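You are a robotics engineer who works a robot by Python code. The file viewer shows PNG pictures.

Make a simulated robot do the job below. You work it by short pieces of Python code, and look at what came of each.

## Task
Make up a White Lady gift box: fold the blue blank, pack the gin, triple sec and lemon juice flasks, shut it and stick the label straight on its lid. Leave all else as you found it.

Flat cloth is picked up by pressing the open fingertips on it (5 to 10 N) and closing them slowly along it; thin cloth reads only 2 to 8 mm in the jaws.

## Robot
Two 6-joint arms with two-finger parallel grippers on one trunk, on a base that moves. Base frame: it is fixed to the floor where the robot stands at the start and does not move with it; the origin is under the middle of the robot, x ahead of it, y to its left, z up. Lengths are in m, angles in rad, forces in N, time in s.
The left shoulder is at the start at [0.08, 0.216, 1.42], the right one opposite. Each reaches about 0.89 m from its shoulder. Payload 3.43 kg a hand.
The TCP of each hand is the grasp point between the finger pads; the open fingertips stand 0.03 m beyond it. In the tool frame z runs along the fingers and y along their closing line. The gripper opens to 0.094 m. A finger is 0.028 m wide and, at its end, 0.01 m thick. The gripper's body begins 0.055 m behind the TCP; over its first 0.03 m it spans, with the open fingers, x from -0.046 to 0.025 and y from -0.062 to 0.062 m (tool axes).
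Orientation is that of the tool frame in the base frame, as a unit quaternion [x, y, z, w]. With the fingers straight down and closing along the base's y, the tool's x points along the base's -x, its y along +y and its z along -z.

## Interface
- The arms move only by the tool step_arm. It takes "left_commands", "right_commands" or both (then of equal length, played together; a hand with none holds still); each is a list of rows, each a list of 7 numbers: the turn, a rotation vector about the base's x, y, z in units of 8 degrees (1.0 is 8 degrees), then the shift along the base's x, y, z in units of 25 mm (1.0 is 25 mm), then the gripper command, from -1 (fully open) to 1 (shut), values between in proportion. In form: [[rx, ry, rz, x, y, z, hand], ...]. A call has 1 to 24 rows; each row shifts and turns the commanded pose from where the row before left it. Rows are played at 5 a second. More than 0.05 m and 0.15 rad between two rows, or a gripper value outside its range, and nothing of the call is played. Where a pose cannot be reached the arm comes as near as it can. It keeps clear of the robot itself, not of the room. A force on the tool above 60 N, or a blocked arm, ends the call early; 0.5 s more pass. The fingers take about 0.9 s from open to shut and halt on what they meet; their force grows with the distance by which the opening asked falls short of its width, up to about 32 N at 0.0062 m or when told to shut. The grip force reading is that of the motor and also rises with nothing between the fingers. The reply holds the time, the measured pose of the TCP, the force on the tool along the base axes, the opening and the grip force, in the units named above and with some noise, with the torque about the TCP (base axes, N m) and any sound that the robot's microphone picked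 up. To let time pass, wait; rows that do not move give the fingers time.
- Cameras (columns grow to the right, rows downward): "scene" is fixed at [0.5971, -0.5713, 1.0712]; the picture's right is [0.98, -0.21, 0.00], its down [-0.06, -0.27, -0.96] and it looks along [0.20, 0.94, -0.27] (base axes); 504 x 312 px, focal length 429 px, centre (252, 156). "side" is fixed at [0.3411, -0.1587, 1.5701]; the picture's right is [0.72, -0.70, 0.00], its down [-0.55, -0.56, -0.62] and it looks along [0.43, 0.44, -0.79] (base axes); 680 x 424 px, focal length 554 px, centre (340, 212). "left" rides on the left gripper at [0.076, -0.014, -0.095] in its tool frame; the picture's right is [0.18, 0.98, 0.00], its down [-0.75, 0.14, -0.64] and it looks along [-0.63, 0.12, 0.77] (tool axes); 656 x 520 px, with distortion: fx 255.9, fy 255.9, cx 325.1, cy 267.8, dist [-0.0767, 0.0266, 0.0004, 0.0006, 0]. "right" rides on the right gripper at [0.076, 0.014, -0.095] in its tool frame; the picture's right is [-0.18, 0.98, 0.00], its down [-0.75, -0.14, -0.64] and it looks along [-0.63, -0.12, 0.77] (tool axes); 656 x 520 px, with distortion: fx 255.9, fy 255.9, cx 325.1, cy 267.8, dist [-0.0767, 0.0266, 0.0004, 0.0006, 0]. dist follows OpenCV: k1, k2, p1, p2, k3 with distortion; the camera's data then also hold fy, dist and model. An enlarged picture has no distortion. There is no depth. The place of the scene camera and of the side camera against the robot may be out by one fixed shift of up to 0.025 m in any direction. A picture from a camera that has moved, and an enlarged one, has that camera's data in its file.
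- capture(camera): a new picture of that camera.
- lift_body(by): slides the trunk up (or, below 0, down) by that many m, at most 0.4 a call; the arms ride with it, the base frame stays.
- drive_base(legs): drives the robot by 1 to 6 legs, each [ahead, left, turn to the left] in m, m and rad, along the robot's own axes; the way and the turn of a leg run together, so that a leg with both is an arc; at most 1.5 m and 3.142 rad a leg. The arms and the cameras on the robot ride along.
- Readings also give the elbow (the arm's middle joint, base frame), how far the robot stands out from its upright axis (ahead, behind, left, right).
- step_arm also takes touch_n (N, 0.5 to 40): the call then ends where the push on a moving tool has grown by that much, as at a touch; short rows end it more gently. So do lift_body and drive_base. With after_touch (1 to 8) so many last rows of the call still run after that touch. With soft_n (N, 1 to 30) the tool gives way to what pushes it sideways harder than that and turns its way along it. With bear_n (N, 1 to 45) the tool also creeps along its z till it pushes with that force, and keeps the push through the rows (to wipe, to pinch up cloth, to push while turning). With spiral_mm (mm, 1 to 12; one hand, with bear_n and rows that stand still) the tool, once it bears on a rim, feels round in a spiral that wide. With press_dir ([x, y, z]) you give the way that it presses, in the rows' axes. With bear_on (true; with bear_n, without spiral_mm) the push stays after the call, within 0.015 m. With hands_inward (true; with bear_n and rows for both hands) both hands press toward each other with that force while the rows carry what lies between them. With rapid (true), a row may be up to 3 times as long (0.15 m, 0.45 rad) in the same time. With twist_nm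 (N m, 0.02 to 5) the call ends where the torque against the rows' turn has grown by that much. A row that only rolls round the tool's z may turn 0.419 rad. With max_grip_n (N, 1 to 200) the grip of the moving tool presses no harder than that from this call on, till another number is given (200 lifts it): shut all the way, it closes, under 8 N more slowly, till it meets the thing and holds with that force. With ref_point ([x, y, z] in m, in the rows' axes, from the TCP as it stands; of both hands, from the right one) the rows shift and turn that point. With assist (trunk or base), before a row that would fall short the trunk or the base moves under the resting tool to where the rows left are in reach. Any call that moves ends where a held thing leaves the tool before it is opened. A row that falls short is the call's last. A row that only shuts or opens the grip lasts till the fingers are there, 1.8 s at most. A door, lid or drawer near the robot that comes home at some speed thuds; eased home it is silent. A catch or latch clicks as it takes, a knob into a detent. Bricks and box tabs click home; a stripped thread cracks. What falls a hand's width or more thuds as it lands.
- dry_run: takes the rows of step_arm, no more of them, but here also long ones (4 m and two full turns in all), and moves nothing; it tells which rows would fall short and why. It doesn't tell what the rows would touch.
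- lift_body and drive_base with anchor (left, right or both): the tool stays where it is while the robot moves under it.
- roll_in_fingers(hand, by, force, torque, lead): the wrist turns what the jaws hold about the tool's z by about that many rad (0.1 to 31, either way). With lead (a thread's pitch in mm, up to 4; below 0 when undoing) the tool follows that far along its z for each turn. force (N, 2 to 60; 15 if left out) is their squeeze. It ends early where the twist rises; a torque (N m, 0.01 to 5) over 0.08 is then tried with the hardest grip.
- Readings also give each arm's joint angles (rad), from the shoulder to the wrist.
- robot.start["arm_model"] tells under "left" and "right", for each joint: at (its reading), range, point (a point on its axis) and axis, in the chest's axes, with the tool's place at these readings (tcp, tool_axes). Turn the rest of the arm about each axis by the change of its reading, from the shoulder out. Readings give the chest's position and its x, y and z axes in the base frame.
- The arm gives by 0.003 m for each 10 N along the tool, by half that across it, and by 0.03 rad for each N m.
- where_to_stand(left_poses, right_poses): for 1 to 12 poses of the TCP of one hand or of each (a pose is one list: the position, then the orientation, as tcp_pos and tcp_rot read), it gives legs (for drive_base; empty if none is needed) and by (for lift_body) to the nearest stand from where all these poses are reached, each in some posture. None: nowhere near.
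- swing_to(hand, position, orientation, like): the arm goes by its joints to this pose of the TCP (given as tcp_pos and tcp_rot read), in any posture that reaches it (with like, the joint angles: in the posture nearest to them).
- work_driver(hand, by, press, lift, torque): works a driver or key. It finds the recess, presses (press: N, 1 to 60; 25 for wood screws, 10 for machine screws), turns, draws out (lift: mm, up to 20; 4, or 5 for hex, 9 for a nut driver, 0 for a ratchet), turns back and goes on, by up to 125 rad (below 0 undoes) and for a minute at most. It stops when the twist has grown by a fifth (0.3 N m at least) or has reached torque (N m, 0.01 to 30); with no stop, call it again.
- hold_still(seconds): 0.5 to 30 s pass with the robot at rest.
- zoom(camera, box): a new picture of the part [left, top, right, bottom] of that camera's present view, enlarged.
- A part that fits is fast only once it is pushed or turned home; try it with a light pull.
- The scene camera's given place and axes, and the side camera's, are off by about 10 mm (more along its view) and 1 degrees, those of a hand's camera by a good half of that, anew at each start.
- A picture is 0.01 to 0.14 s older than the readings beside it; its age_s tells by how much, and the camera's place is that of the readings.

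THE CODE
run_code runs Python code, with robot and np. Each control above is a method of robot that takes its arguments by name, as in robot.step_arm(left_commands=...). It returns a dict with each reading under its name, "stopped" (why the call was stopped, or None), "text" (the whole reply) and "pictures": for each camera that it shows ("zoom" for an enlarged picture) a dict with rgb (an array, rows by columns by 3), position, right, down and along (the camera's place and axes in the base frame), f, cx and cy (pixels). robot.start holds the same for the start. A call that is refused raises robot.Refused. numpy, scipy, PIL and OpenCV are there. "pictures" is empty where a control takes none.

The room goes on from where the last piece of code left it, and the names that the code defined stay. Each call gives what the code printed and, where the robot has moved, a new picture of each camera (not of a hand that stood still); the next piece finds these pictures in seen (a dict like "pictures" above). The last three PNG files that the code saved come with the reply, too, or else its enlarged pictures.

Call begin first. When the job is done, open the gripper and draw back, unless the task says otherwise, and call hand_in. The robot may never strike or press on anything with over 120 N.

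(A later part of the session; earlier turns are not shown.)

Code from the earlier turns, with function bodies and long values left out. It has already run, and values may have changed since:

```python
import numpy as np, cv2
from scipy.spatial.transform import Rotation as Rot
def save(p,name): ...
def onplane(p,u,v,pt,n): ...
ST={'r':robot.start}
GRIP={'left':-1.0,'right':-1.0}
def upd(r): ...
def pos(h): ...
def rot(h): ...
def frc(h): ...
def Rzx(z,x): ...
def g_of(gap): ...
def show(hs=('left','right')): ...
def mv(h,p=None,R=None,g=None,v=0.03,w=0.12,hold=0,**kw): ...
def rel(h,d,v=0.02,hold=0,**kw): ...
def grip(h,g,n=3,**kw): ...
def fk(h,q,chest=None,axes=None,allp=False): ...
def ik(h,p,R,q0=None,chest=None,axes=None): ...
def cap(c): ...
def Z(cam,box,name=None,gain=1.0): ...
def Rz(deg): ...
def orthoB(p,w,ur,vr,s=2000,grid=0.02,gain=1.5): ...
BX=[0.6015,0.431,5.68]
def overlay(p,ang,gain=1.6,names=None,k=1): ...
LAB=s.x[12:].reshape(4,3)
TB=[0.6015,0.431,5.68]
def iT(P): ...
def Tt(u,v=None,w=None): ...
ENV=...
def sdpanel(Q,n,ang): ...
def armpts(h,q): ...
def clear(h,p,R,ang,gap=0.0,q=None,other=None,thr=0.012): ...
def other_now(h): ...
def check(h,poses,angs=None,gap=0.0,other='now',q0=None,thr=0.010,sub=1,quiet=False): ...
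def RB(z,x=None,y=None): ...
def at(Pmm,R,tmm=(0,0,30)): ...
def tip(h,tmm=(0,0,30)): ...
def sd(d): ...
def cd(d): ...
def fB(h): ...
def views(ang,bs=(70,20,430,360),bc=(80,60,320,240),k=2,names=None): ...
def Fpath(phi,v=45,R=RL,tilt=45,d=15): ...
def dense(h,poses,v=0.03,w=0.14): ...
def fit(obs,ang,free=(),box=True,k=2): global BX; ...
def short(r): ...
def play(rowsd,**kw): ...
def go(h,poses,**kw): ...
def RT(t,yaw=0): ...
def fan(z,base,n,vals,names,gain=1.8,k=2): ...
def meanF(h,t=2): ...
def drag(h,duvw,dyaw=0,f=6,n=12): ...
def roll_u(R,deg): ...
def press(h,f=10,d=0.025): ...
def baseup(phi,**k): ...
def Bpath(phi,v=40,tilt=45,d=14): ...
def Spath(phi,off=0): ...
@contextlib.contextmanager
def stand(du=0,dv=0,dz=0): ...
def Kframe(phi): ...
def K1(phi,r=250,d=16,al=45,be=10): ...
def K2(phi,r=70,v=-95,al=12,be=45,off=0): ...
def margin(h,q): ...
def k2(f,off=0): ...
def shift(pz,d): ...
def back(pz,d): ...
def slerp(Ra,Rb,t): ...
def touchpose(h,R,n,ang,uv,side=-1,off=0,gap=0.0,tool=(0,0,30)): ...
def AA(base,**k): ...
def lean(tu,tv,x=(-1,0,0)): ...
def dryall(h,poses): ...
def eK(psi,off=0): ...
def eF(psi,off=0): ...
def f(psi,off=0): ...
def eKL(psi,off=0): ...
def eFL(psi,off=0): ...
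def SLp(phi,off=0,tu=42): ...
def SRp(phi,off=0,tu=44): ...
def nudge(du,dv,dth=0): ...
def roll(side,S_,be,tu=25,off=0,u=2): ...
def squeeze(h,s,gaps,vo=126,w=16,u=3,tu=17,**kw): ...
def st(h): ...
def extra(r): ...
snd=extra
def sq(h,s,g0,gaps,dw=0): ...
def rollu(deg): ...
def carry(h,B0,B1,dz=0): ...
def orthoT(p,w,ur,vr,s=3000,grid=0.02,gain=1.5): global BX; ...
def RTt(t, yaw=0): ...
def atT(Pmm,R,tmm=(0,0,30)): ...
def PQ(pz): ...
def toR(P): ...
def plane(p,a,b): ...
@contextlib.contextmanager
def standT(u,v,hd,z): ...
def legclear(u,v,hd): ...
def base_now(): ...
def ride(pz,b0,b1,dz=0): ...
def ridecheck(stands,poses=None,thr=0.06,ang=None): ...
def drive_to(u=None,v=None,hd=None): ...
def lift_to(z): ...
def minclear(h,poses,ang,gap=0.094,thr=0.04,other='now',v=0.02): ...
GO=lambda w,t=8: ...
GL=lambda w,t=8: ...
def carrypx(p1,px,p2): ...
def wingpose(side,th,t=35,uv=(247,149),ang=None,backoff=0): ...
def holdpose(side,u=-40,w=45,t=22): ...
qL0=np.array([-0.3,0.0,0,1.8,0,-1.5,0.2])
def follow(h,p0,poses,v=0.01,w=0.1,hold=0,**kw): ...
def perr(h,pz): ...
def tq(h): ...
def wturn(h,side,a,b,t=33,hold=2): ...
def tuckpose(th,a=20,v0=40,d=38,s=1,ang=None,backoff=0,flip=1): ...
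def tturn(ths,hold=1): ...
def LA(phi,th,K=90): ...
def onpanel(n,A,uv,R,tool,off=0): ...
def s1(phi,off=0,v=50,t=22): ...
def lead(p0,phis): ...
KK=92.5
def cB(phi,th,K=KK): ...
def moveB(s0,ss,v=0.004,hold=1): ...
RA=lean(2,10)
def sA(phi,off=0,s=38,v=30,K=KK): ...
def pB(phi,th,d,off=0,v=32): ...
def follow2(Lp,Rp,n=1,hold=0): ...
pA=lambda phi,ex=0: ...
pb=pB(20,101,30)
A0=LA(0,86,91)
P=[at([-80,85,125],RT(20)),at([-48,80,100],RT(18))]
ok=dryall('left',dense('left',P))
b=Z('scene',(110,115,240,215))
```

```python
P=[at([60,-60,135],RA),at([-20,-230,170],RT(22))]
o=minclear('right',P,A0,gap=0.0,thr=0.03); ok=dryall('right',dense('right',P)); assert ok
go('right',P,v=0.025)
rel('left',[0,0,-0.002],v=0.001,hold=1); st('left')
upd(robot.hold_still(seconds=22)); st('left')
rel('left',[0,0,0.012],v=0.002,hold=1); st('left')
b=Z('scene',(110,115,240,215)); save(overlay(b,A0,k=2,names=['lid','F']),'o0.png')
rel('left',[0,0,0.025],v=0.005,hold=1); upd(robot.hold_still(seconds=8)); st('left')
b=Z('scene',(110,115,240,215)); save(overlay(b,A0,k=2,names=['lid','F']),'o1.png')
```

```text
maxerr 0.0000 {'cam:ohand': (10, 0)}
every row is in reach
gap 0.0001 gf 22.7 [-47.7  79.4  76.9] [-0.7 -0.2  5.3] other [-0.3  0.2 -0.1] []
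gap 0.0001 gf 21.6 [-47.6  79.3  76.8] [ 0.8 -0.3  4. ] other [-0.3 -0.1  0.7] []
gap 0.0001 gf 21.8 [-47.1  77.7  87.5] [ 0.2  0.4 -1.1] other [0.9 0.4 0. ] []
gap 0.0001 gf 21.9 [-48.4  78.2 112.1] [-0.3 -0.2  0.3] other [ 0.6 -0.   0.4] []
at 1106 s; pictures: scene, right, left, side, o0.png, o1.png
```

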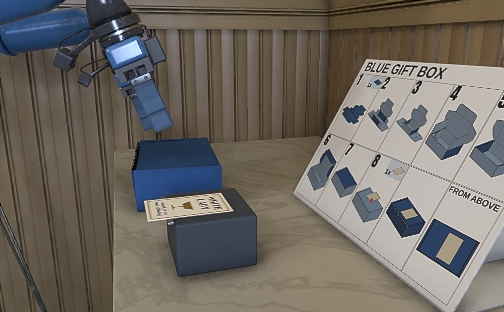

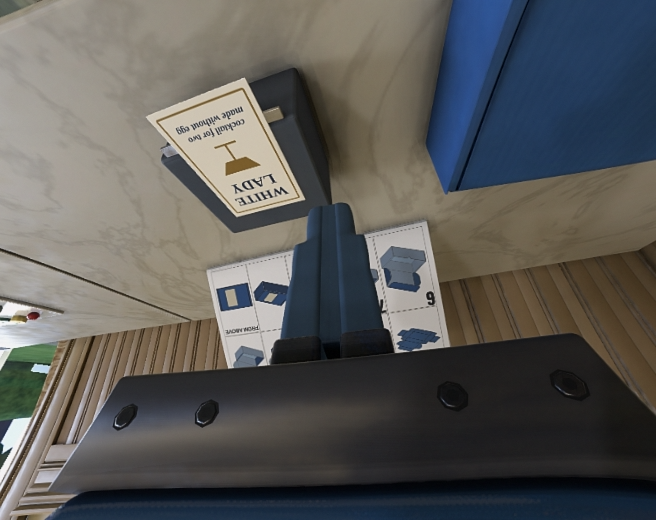

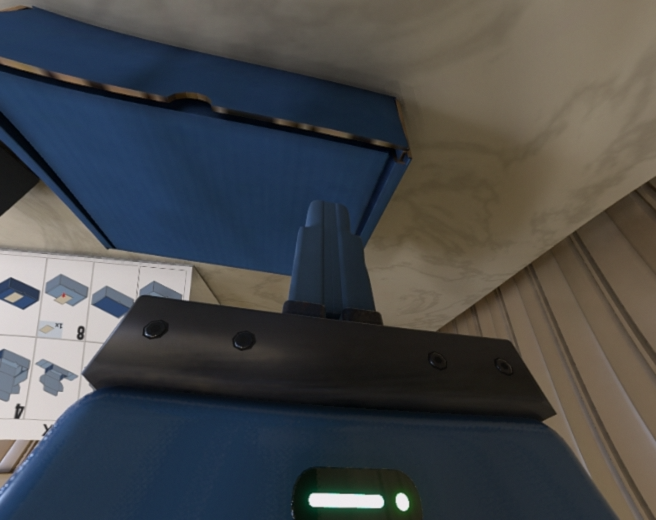

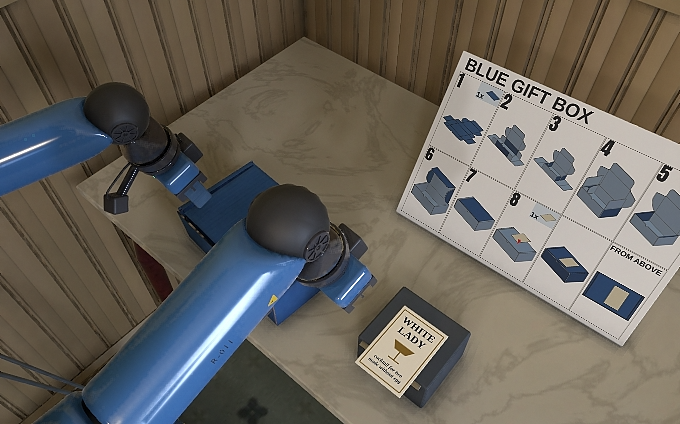

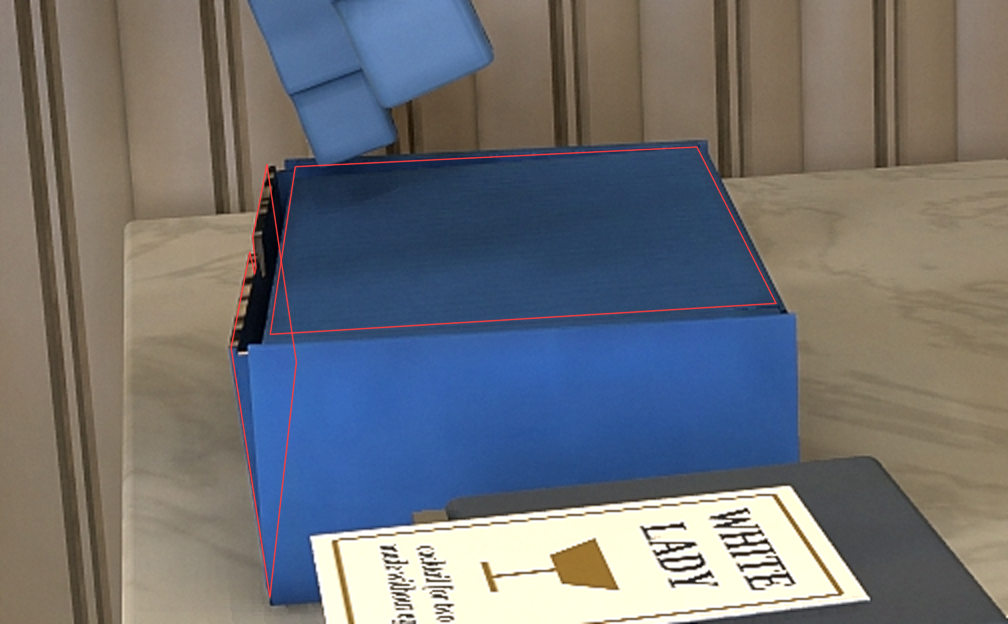

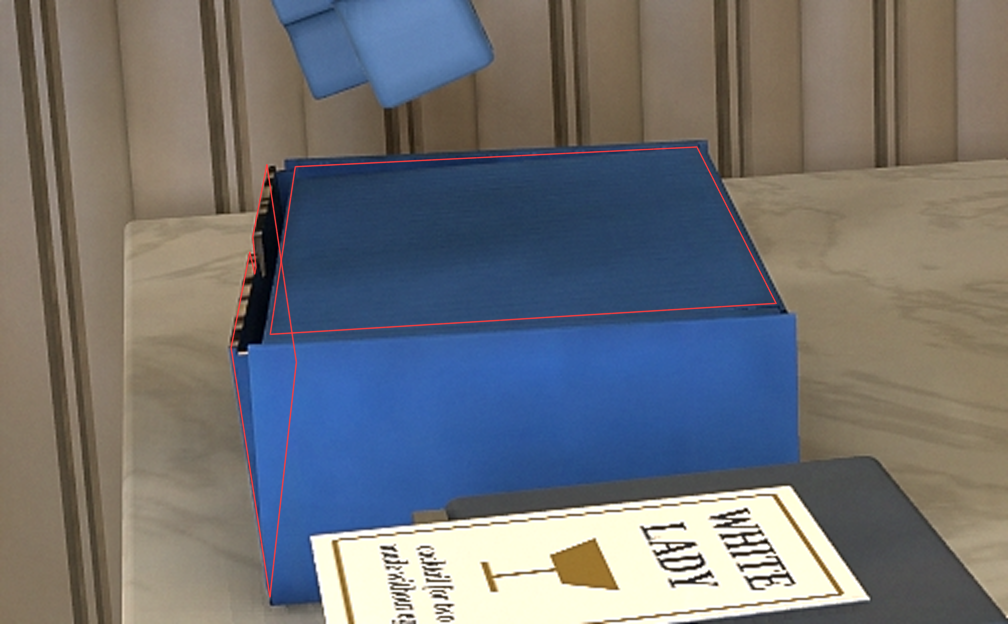

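```python
ANG=LA(-1.8,85,91)
P=[atT([-90,-395,130],RTt(25,0))]
ok=dryall('right',dense('right',P)); assert ok
GRIP['right']=g_of(0.06)
go('right',P,v=0.03,hold=3)
pr=cap('right'); save(orthoT(pr,0.0747,(-0.1,0.1),(-0.5,-0.3),s=4000,gain=1.0),'z1.png')
zc1=Z('scene',(135,180,265,260),'z2.png',gain=1.2)
zc2=Z('scene',(140,195,190,230),'z3.png',gain=1.2)
print([(iT([x,y,0.8377])*1000).round(1) for x,y in LAB])
```

```text
every row is in reach
Traceback (most recent call last):
  File "code174", line 9, in <module>
    print([(iT([x,y,0.8377])*1000).round(1) for x,y in LAB])
                                                ^^^
ValueError: too many values to unpack (expected 2)
at 1108 s; pictures: scene, right, side, z1.png, z2.png, z3.png
```

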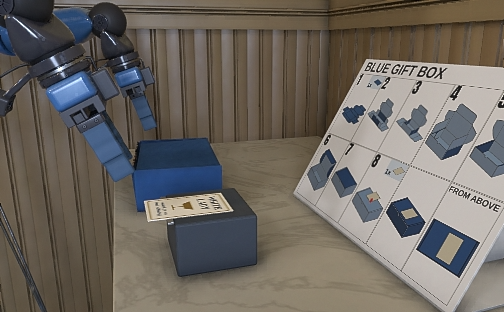

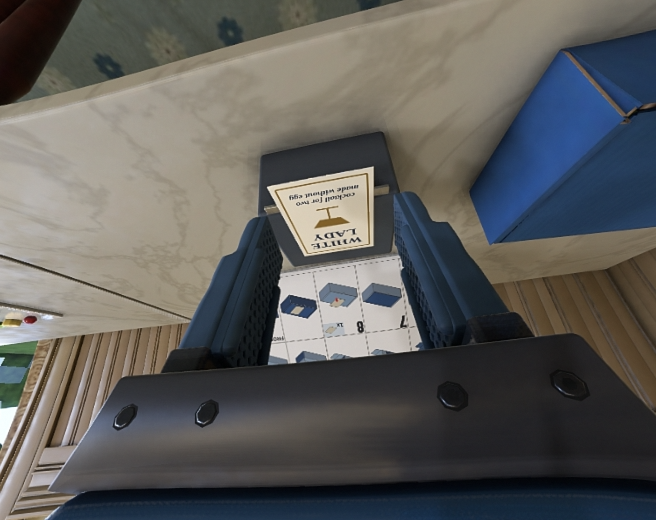

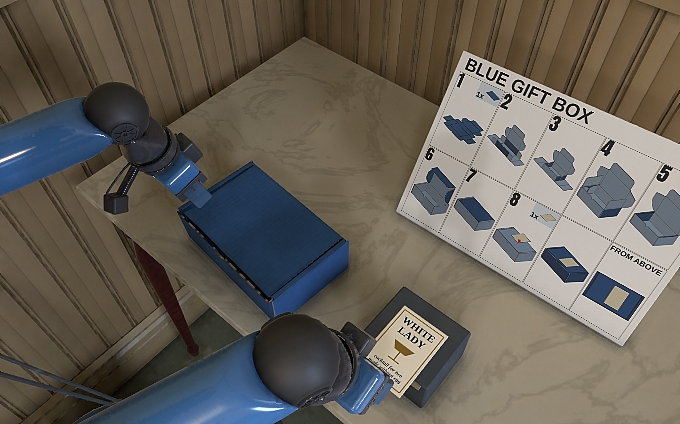

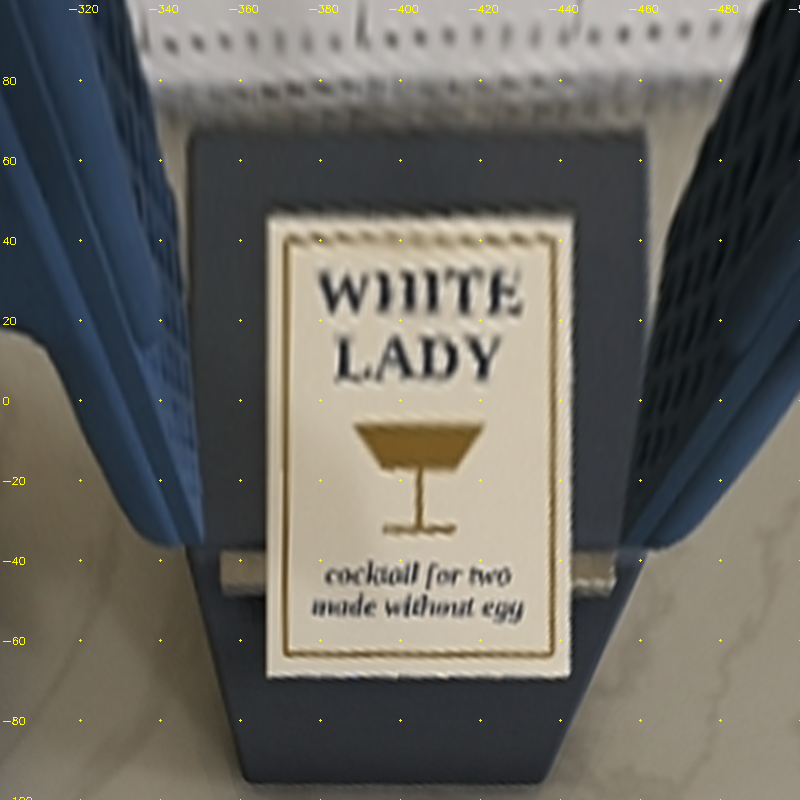

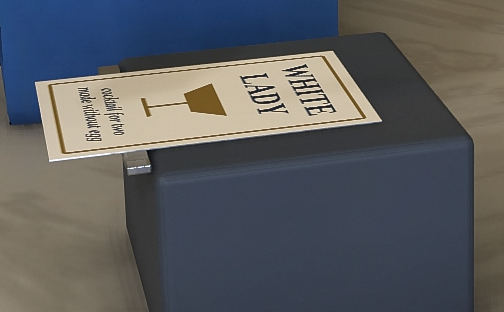

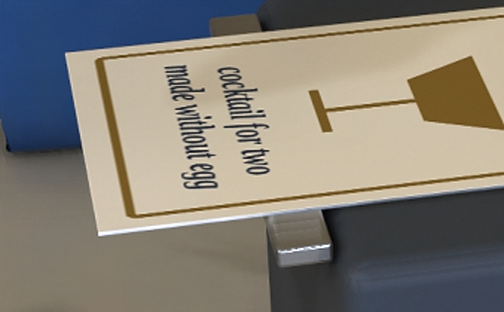

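```python
def RH(pitch=0,yaw=0,side=1,frame=None):
    a=(TB[2] if frame is None else frame)+yaw
    return Rzx(Rz(a).apply([cd(pitch),0,-sd(pitch)]),Rz(a).apply([0,side,0]))
for s in ((-600,-250,0,1.36),(-620,-230,0,1.32),(-600,-200,0,1.36)):
  for side in (1,-1):
    with standT(*s):
        print('==',s,side)
        q=np.array([0,-0.2,0,1.3,0,0.4,-1.5*side])
        pk=atT([-55,-404.7,74.5],RH(0,0,side)); pl_=at([-43,-20,92],RH(12,0,side,BX[2]))
        qr=check('right',[shift(pk,(-50,0,0)),pk,shift(pk,(-20,0,50)),shift(pl_,(0,0,30)),pl_],ANG,gap=0.01,other=None,q0=q,thr=0.012)
        if side==1: check('left',[at([45,-20,80],RT(25,-25))],ANG,other=('right',pl_[0],pl_[1],0.0,qr),q0=qL0,thr=0.04)
```

```text
== (-600, -250, 0, 1.36) 1
0 B [-120. -310.   74.] err 0.000 [-0.35 -0.32  1.46  0.71  0.55  0.94] {}
1 B [ -70. -310.   74.] err 0.000 [-0.26 -0.21  1.37  0.59  0.48  1.04] {'fing:disp': 10, 'fing:label': 2}
2 B [ -90. -310.  125.] err 0.000 [-0.29 -0.32  1.63  0.86  0.39  0.74] {}
3 B [-72. -20. 128.] err 0.000 [-0.96  0.31  1.09  1.71  1.03  0.08] {}
4 B [-72. -20.  98.] err 0.000 [-0.96  0.35  0.93  1.64  1.01  0.22] {'fing:F': 4, 'fing:lid': 1, 'fing:tuck': 6}
0 B [ 34. -15. 107.] err 0.000 [-0.09  0.39  1.35  0.19 -1.34 -0.45] {'fing:K': 17, 'fing:lid': -1, 'body:ohand': 37, 'cam:ohand': 5, 'arm:ohand': 33, 'arm:oarm': 28}
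== (-600, -250, 0, 1.36) -1
0 B [-120. -310.   74.] err 0.000 [-0.35 -0.32  1.46  0.71  0.55 -2.2 ] {}
1 B [ -70. -310.   74.] err 0.000 [-0.26 -0.21  1.37  0.59  0.48 -2.1 ] {'fing:disp': 10, 'fing:label': 2}
2 B [ -90. -310.  125.] err 0.000 [-0.29 -0.32  1.63  0.86  0.39 -2.4 ] {}
   way 3 err 0.005 [-0.8  -0.    0.    1.41  1.57  0.85 -3.  ]
   way 3 err 0.008 [-0.89  0.15  0.    1.25  1.62  0.96 -3.  ]
   way 3 err 0.006 [-0.96  0.32  0.    1.05  1.67  1.03 -3.  ]
3 B [-72. -20. 128.] err 0.006 [-0.96  0.32  1.05  1.67  1.03 -3.  ] {}
4 B [-72. -20.  98.] err 0.000 [-0.96  0.35  0.93  1.64  1.01 -2.92] {'fing:F': 4, 'fing:lid': 1, 'fing:tuck': 6}
== (-620, -230, 0, 1.32) 1
0 B [-120. -310.   74.] err 0.000 [-0.22 -0.34  1.61  0.66  0.37  0.95] {}
1 B [ -70. -310.   74.] err 0.000 [-0.16 -0.22  1.52  0.55  0.32  1.04] {'fing:disp': 10, 'fing:label': 2}
2 B [ -90. -310.  125.] err 0.000 [-0.18 -0.31  1.76  0.98  0.22  0.6 ] {}
3 B [-72. -20. 128.] err 0.000 [-0.89  0.26  1.28  1.8   0.99 -0.1 ] {}
4 B [-72. -20.  98.] err 0.000 [-0.89  0.28  1.15  1.73  0.97  0.02] {'fing:F': 4, 'fing:lid': 1, 'fing:tuck': 6}
0 B [ 34. -15. 107.] err 0.000 [-0.12  0.47  1.35  0.17 -1.42 -0.4 ] {'fing:K': 17, 'fing:lid': -1, 'body:ohand': 37, 'cam:ohand': 5, 'arm:ohand': 18, 'arm:oarm': 16}
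== (-620, -230, 0, 1.32) -1
0 B [-120. -310.   74.] err 0.000 [-0.22 -0.34  1.61  0.66  0.37 -2.19] {}
1 B [ -70. -310.   74.] err 0.000 [-0.16 -0.22  1.52  0.55  0.32 -2.1 ] {'fing:disp': 10, 'fing:label': 2}
2 B [ -90. -310.  125.] err 0.000 [-0.18 -0.31  1.76  0.98  0.22 -2.54] {}
   way 3 err 0.013 [-0.58 -0.15  0.    1.62  1.49  0.61 -3.  ]
   way 3 err 0.021 [-0.72 -0.02  0.    1.5   1.53  0.77 -3.  ]
   way 3 err 0.025 [-0.82  0.13  0.    1.34  1.58  0.9  -3.  ]
   way 3 err 0.024 [-0.9   0.3   0.    1.14  1.63  1.   -3.  ]
3 B [-72. -20. 128.] err 0.024 [-0.9   0.3   1.14  1.63  1.   -3.  ] {}
   way 4 err 0.012 [-0.9   0.3   0.    1.08  1.65  0.98 -3.  ]
4 B [-72. -20.  98.] err 0.012 [-0.9   0.3   1.08  1.65  0.98 -3.  ] {'fing:F': 4, 'fing:lid': 1, 'fing:tuck': 6}
== (-600, -200, 0, 1.36) 1
0 B [-120. -310.   74.] err 0.000 [-0.09 -0.35  1.48  0.2   0.45  1.39] {}
1 B [ -70. -310.   74.] err 0.000 [-0.05 -0.23  1.39  0.12  0.41  1.46] {'fing:disp': 10, 'fing:label': 2}
2 B [ -90. -310.  125.] err 0.000 [-0.06 -0.34  1.65  0.23  0.27  1.35] {}
3 B [-72. -20. 128.] err 0.000 [-0.89  0.18  1.27  1.74  0.97  0.01] {}
4 B [-72. -20.  98.] err 0.000 [-0.89  0.21  1.13  1.66  0.95  0.14] {'fing:F': 4, 'fing:lid': 1, 'fing:tuck': 6}
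0 B [ 34. -15. 107.] err 0.000 [-0.19  0.41  1.31  0.15 -1.32 -0.35] {'fing:K': 17, 'fing:lid': -1, 'body:ohand': 37, 'cam:ohand': 5}
== (-600, -200, 0, 1.36) -1
0 B [-120. -310.   74.] err 0.000 [-0.09 -0.35  1.48  0.2   0.45 -1.75] {}
1 B [ -70. -310.   74.] err 0.000 [-0.05 -0.23  1.39  0.12  0.41 -1.68] {'fing:disp': 10, 'fing:label': 2}
2 B [ -90. -310.  125.] err 0.000 [-0.06 -0.34  1.65  0.23  0.27 -1.79] {}
   way 3 err 0.006 [-0.69 -0.1   0.    1.51  1.55  0.74 -3.  ]
   way 3 err 0.011 [-0.81  0.04  0.    1.37  1.59  0.87 -3.  ]
   way 3 err 0.013 [-0.89  0.19  0.    1.2   1.64  0.97 -3.  ]
3 B [-72. -20. 128.] err 0.013 [-0.89  0.19  1.2   1.64  0.97 -3.  ] {}
4 B [-72. -20.  98.] err 0.000 [-0.89  0.21  1.13  1.66  0.95 -3.  ] {'fing:F': 4, 'fing:lid': 1, 'fing:tuck': 6}
at 1108 s; pictures: none, as the robot has not moved
```

```python
P=[at([-20,150,170],RT(25,-5)),atT([40,170,260],RTt(35,-10))]
ok=dryall('left',dense('left',P)); assert ok
go('left',P,v=0.03)
P=[atT([-60,-330,200],RTt(40,0))]
ok=dryall('right',dense('right',P)); assert ok
go('right',P,v=0.03)
ridecheck([(-500,-215,0,1.46),(-590,-215,0,1.46),(-590,-215,0,1.36)])
drive_to(-500,-215); drive_to(-590,-215); lift_to(1.36)
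pre=atT([-135,-404.7,120],RH(0,0,1))
qg,e=ik('right',*pre,np.array([-0.1,-0.35,0,1.5,0.3,0.45,1.3])); print(qg.round(2),e, ST['r']['right_joint angles'])
q1=np.array(ST['r']['right_joint angles'])
for t in np.linspace(0,1,8):
    q=q1+(qg-q1)*t; p,M=fk('right',q); print(round(t,2),(iT(p)*1000).round(0),clear('right',p,Rot.from_matrix(M),ANG,0.06,q,other_now('right'),0.06))
```

```text
every row is in reach
every row is in reach
(-500, -215, 0, 1.46) {'left': array([  0.,  58., 284.]), 'right': array([-101., -446.,  222.])} {}
(-590, -215, 0, 1.46) {'left': array([-90.,  58., 284.]), 'right': array([-191., -446.,  222.])} {}
(-590, -215, 0, 1.36) {'left': array([-90.,  58., 184.]), 'right': array([-191., -446.,  122.])} {}
base [-500.6 -216.5   -0. ] None []
base [-590.7 -213.7   -0. ] None []
chest [0.0317, 0.1595, 1.3622] None []
[-0.17 -0.5   0.    1.72  0.47  0.39  1.13] 4.039486484298732e-13 [0.094, -0.468, 0.0, 2.224, 0.07, -1.058, -0.108]
0.0 [-194. -446.  125.] {}
0.14 [-174. -428.  120.] {}
0.29 [-160. -413.  118.] {}
0.43 [-151. -401.  118.] {'fing:label': 57}
0.57 [-148. -394.  118.] {'fing:label': 53}
0.71 [-149. -393.  119.] {'fing:label': 53}
0.86 [-154. -396.  120.] {'fing:label': 57}
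1.0 [-165. -405.  120.] {}
at 1117 s; pictures: scene, right, left, side
```

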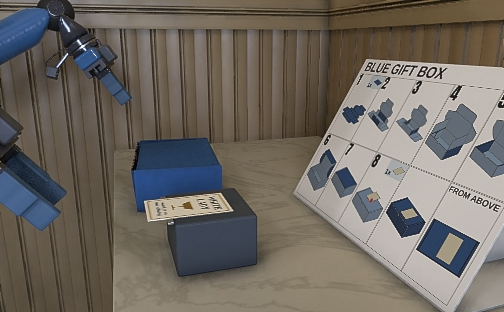

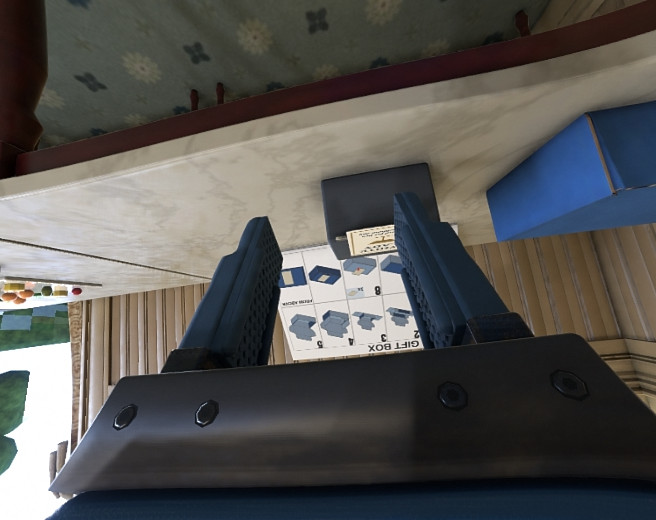

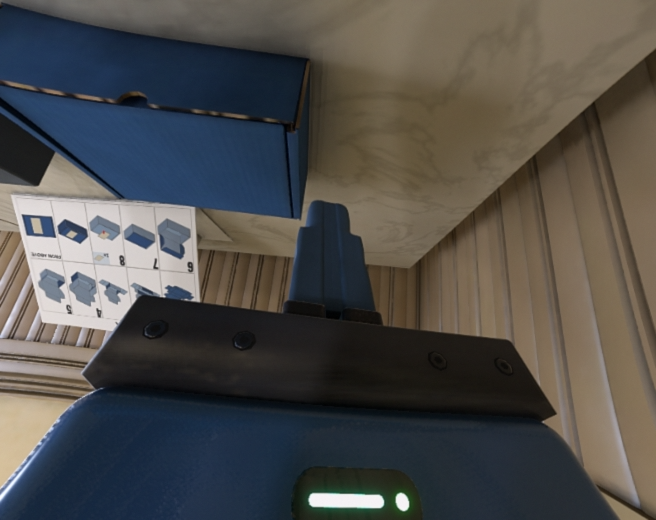

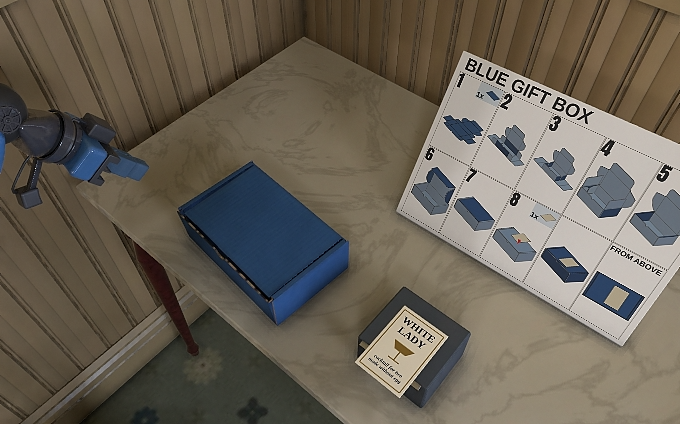

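```python
zs_=Z('side',(165,150,365,335)); save(orthoB(zs_,0.079,(-0.1,0.1),(-0.145,0.145),s=4500,gain=2.0),'z1.png')
r=upd(robot.swing_to(hand='right',position=[float(x) for x in pre[0]],orientation=[float(x) for x in pre[1].as_quat()],like=[float(x) for x in qg])); show(['right'])
```

```text
right p [0.4781 0.0125 0.883 ] z [ 0.995  0.103 -0.001] x [-0.1   0.99  0.  ] F [ 0.1  0.1 -0.4] gap 0.0596 gf 0.1 q [-0.17 -0.5   0.    1.72  0.46  0.39  1.15]
t 1119.6 stopped None []
at 1120 s; pictures: scene, right, side, z1.png
```

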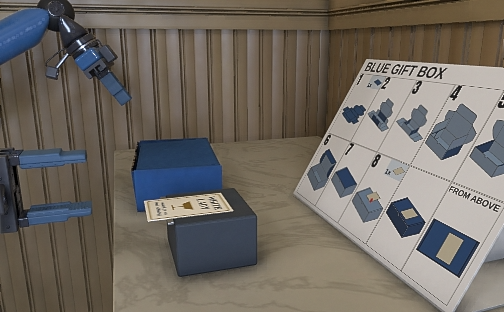

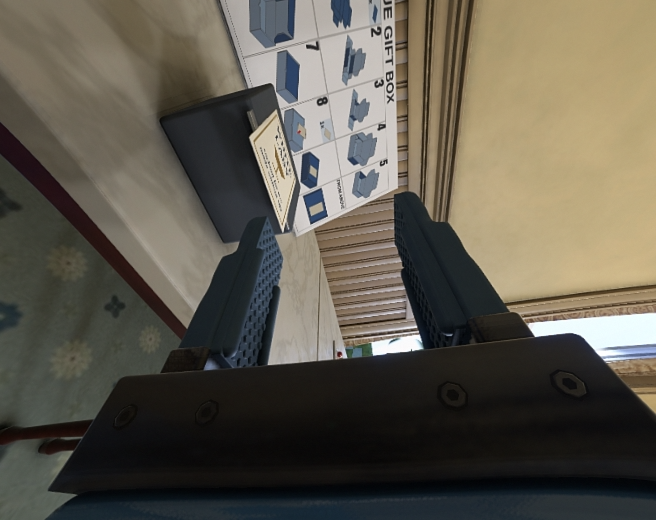

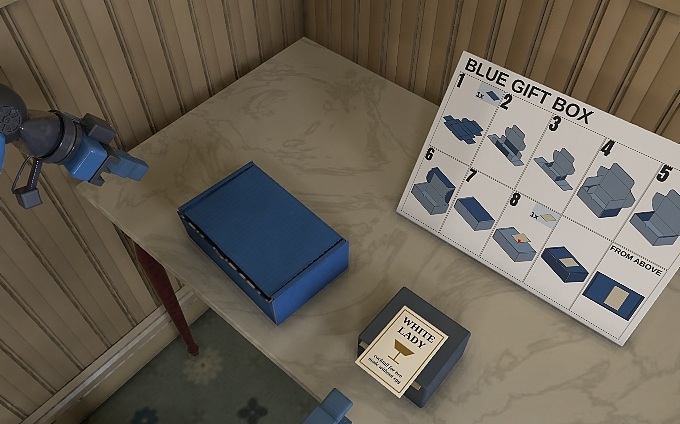

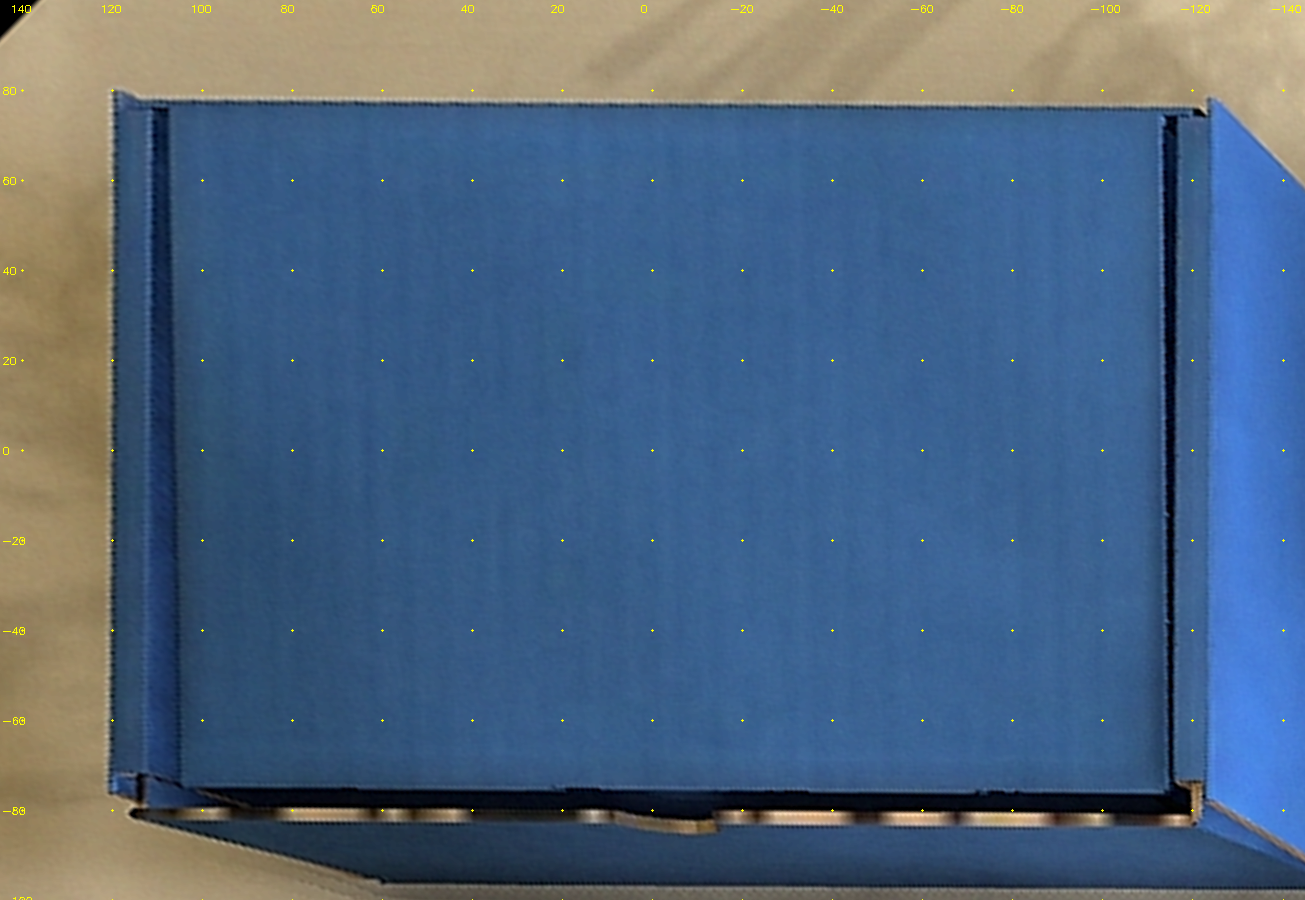

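```python
nudge(0.5,-2,-0.4)
h='right'; GRIP[h]=g_of(0.022); Rl=RH(0,0.3,1)
P=[atT([-110,-404.7,80],Rl),atT([-80,-404.7,74.5],Rl)]
o=minclear(h,P,ANG,gap=0.03,thr=0.02); ok=dryall(h,dense(h,P)); assert ok
go(h,P,v=0.012,hold=3); print((iT(pos(h)+rot(h).apply([0,0,0.03]))*1000).round(1),rot(h).as_matrix().round(3))
z=Z('scene',(95,175,195,240),'z1.png',gain=1.3)
z2=Z('right',(260,90,420,290),'z2.png',gain=1.3)
```

```text
maxerr 0.0000 {'fing:label': (15, 4)}
every row is in reach
[ -80.9 -405.7   74.5] [[-0.103  0.001  0.995]
 [ 0.995 -0.001  0.103]
 [ 0.001  1.    -0.001]]
at 1122 s; pictures: scene, right, side, z1.png, z2.png
```

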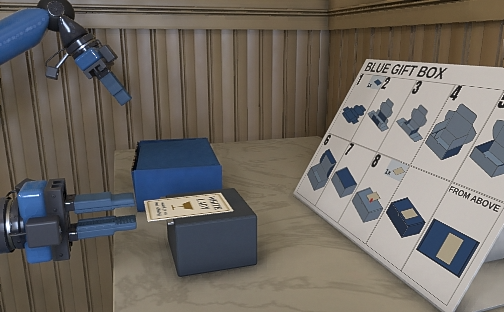

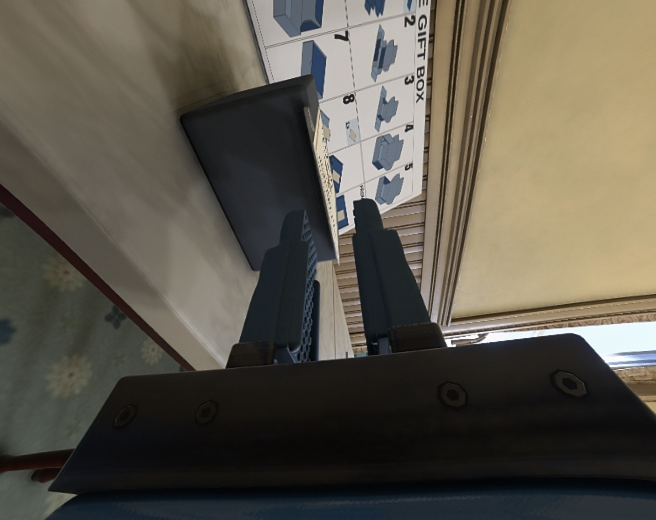

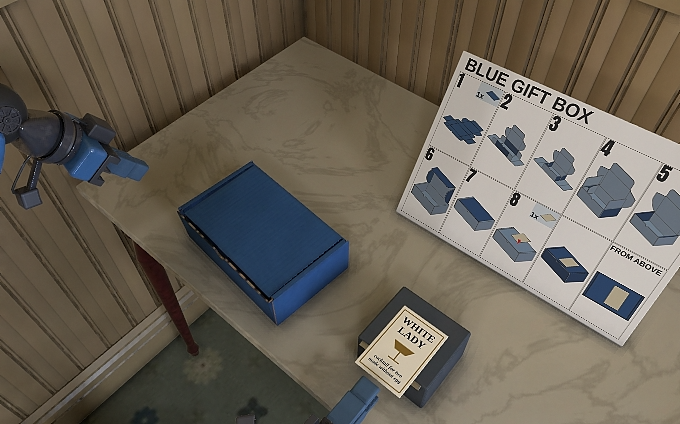

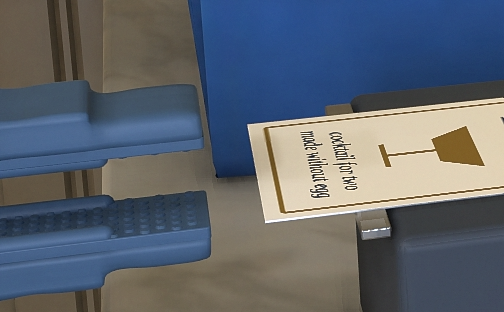

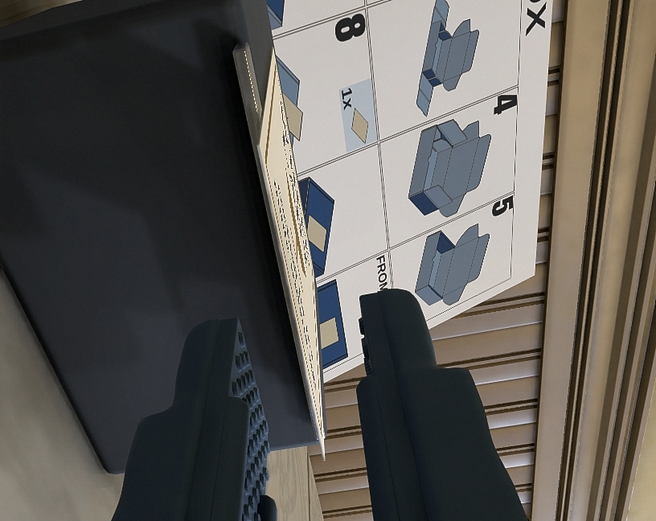

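```python
n_=Rz(TB[2]).apply([1,0,0])
for px in ((258,145),(324,460)): print((iT(onplane(z2,*px,Tt(-0.069,0,0),n_))*1000).round(1))
tg=atT([-53.5,-404.7,74.5],Rl)
r=mv(h,*tg,v=0.003,hold=2,touch_n=3); print((iT(pos(h)+rot(h).apply([0,0,0.03]))*1000).round(1),r['stopped'])
z=Z('scene',(115,180,215,240),'z1.png',gain=1.3)
z2=Z('right',(260,90,420,290),'z2.png',gain=1.3)
```

```text
[ -69.  -366.5   74.6]
[ -69.  -442.4   74.6]
[ -53.3 -404.2   74.9] None
at 1124 s; pictures: scene, right, side, z1.png, z2.png
```

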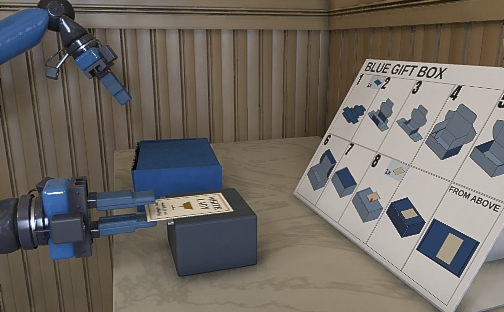

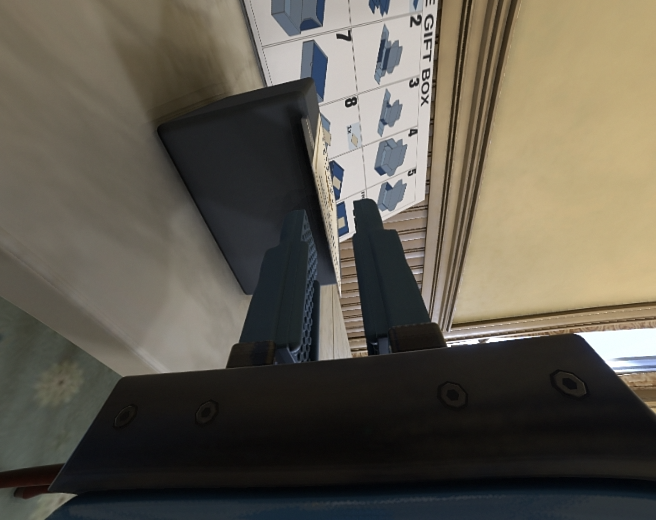

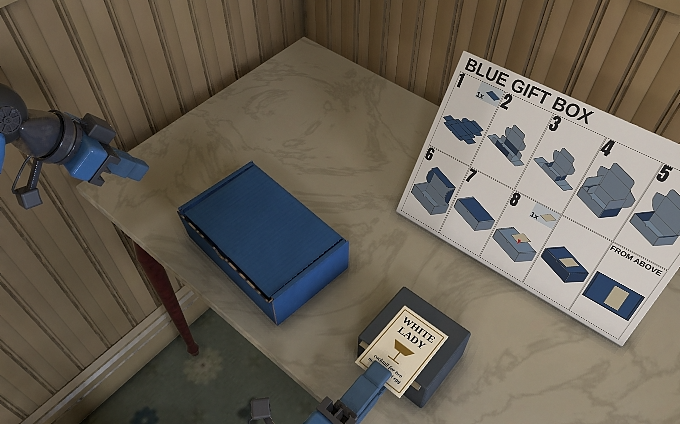

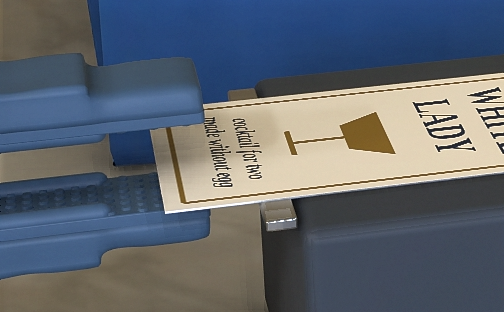

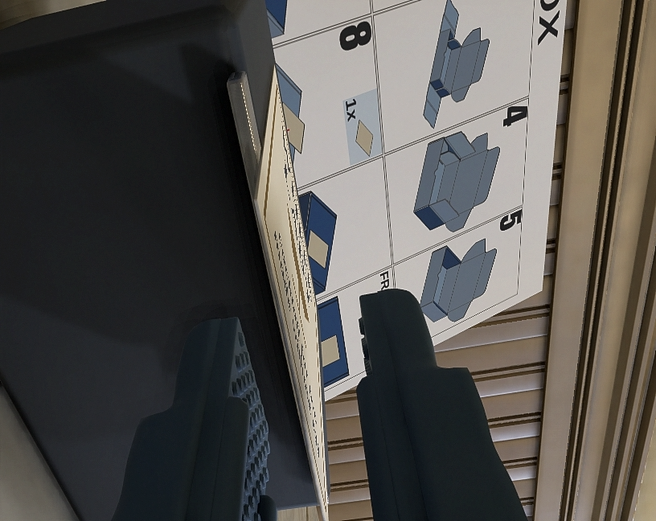

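```python
def stT(h):
    r=ST['r']; print('gap',r[h+'_finger_gap'],'gf',r[h+'_finger_force'],(iT(pos(h)+rot(h).apply([0,0,0.03]))*1000).round(1),Rz(-TB[2]).apply(frc(h)).round(1),Rz(-TB[2]).apply(r[h+'_ft_torque']).round(2),snd(r))
grip(h,g_of(0.012),2); grip(h,g_of(0.005),2); grip(h,1,5); stT(h)
z=Z('scene',(115,175,255,245),'z1.png',gain=1.3)
r=rel(h,Rz(TB[2]).apply([-0.001,0,0.006]),v=0.001,hold=2,touch_n=8); stT(h)
z=Z('scene',(115,175,255,245),'z2.png',gain=1.3)
z2=Z('right',(260,90,420,290),'z3.png',gain=1.3)
```

```text
gap 0.0 gf 30.0 [ -52.9 -404.1   74.8] [-0.4 -0.1  0. ] [0.   0.01 0.03] []
gap 0.0 gf 30.1 [ -54.  -403.5   81.2] [0.7 0.  0.6] [0.03 0.02 0.01] []
at 1130 s; pictures: scene, right, side, z1.png, z2.png, z3.png
```

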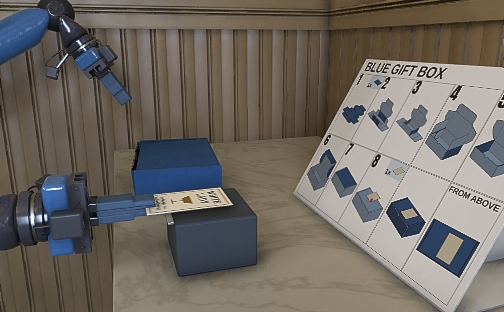

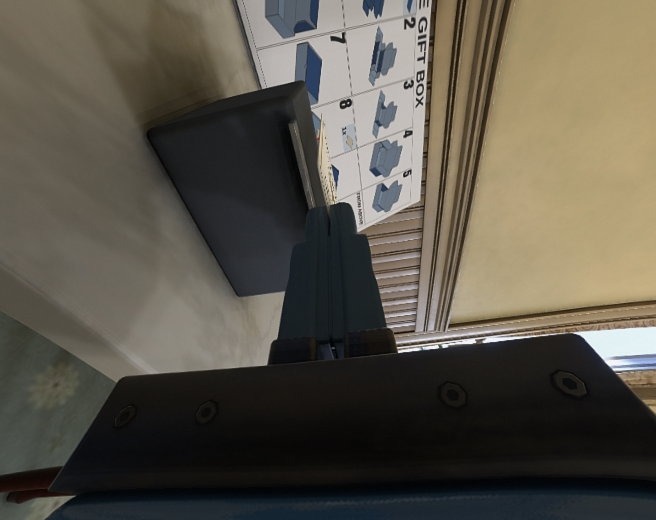

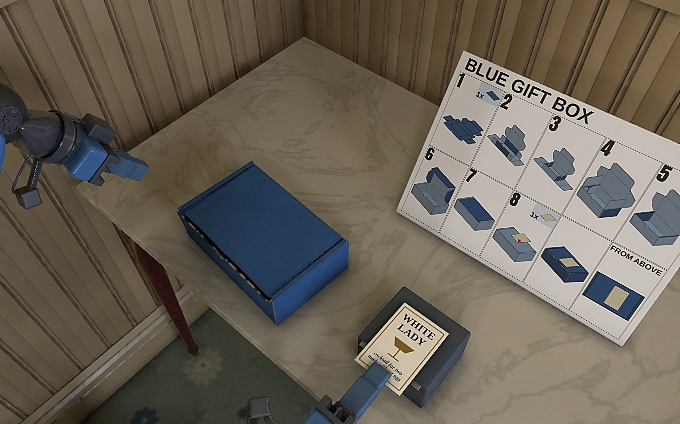

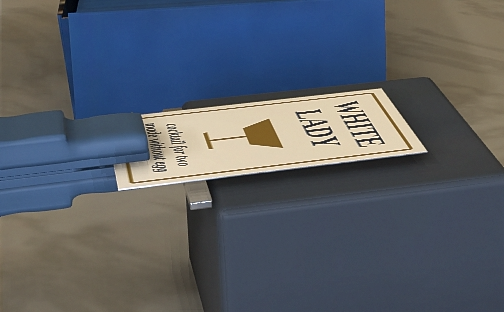

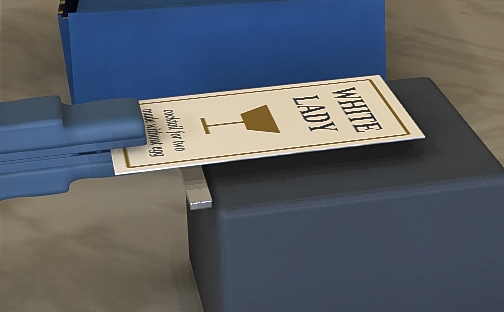

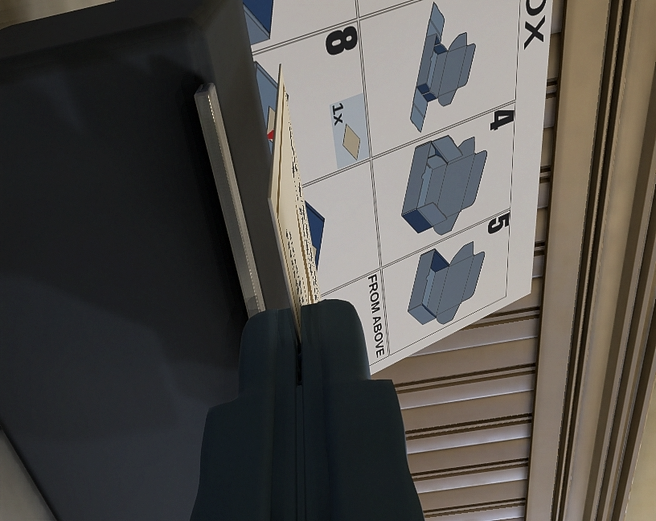

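```python
rel(h,[0,0,0.03],v=0.005); ENV.pop('label',None)
Rp=RH(9.5,0.3,1,BX[2])
hov=at([-42,-20,94+18],Rp)
P=[atT([-55,-400,130],Rl),at([-48,-150,130],RH(5,0.3,1,BX[2])),at([-42,-20,130],Rp),hov]
o=minclear(h,P,ANG,gap=0.0,thr=0.03); ok=dryall(h,dense(h,P+[at([-42,-20,94],Rp),at([-110,-20,105],Rp)]))
if ok and all(v[0]>15 for k,v in o.items() if ':o' in k):
    go(h,P,v=0.015,w=0.05,hold=3); st(h); print(perr(h,hov))
    zs_=Z('side',(190,170,350,320)); save(cv2.resize(zs_['rgb'],None,fx=2,fy=2,interpolation=cv2.INTER_CUBIC),'z1.png')
    zc_=Z('scene',(115,115,235,190)); save(cv2.resize(zc_['rgb'],None,fx=2,fy=2,interpolation=cv2.INTER_CUBIC),'z2.png')
```

```text
maxerr 0.0000 {'fing:F': (27, 17), 'fing:lid': (25, 17), 'fing:tuck': (30, 17)}
right hand would fall short: row 16, 17 (row 16: the arm would meet the robot's body; short by 0.012 m and 0.0 rad; no clear posture reaches the last pose from here; it does with the base 0.0 m ahead and 0.1 to the left; it does with the tool turned by [0.035, 0.192, 0.175] rad about the base axes; with assist the robot looks for a place from which the rows are in reach)
at 1132 s; pictures: scene, right, side
```

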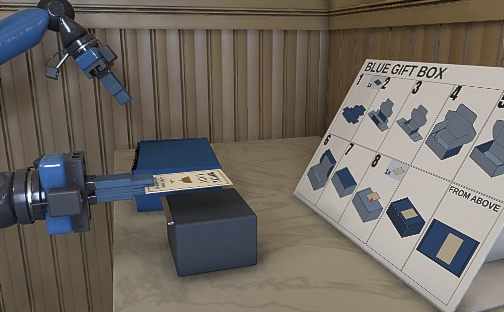

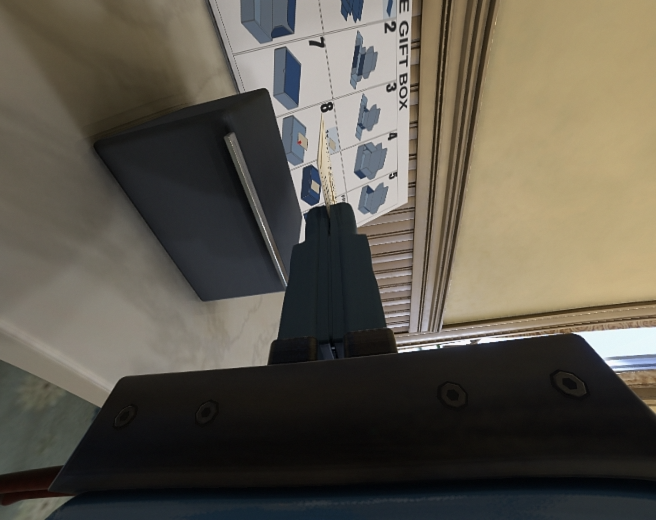

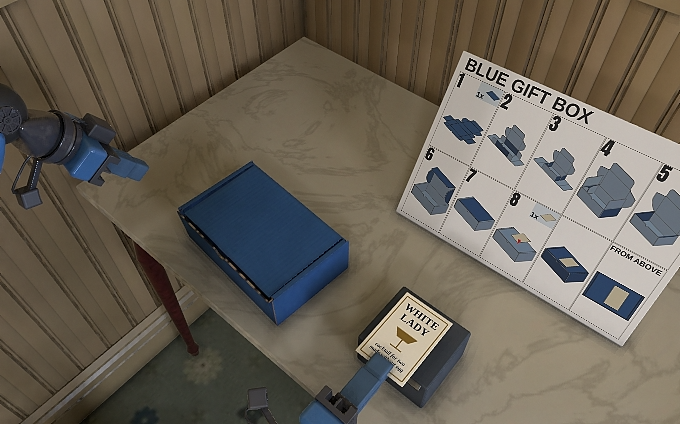

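```python
go(h,[atT([-70,-420,165],Rl)],v=0.012)
ridecheck([(-590,-213,15,1.36),(-585,-170,15,1.36)],thr=0.05)
with standT(-585,-170,15,1.36):
    qr=check('right',[hov,at([-42,-20,94],Rp),at([-110,-20,105],Rp)],ANG,other=None,q0=np.array([-0.6,0,0,1.3,1.5,0.8,0.1]),thr=0.012)
    pl_=at([-42,-20,94],Rp); qr=ik('right',*pl_,qr)[0]
    for yaw in (-30,-60,-90):
        check('left',[at([50,-20,82],RT(20,yaw))],ANG,other=('right',pl_[0],pl_[1],0.0,qr),q0=qL0,thr=0.04)
```

```text
(-590, -213, 15, 1.36) {'left': array([-175.,  179.,  184.]), 'right': array([ -63., -286.,  165.])} {'r:fing:disp': 33}
(-585, -170, 15, 1.36) {'left': array([-170.,  222.,  184.]), 'right': array([ -58., -243.,  165.])} {'r:fing:eFR': 30, 'r:fing:SR': 28, 'r:fing:TR': 26, 'r:fing:IR': 32, 'r:fing:F': 33, 'r:fing:lid': 33, 'r:fing:wR': 35, 'l:fing:wall': 36, 'r:fing:tuck': 43}
0 B [-72. -20. 117.] err 0.000 [-0.67 -0.07  1.49  1.68  1.02  0.07] {}
1 B [-72. -20.  99.] err 0.000 [-0.67 -0.05  1.42  1.64  1.01  0.14] {'fing:F': 10, 'fing:lid': 7, 'fing:tuck': 12}
2 B [-140.  -20.  110.] err 0.000 [-0.88 -0.14  1.54  1.69  1.21  0.12] {}
0 B [ 41. -15. 110.] err 0.000 [-0.51  0.69  0.87  0.13 -1.24 -0.4 ] {'fing:K': 13, 'fing:lid': -1, 'cam:ohand': 27}
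0 B [ 45. -11. 110.] err 0.000 [-0.45  0.83  0.61  0.3  -1.25 -1.02] {'fing:K': 14, 'fing:lid': -1}
0 B [ 50. -10. 110.] err 0.016 [-0.43  1.03  0.22  0.37 -1.19 -1.61] {'fing:K': 16, 'fing:lid': -1}
at 1133 s; pictures: scene, right, side
```

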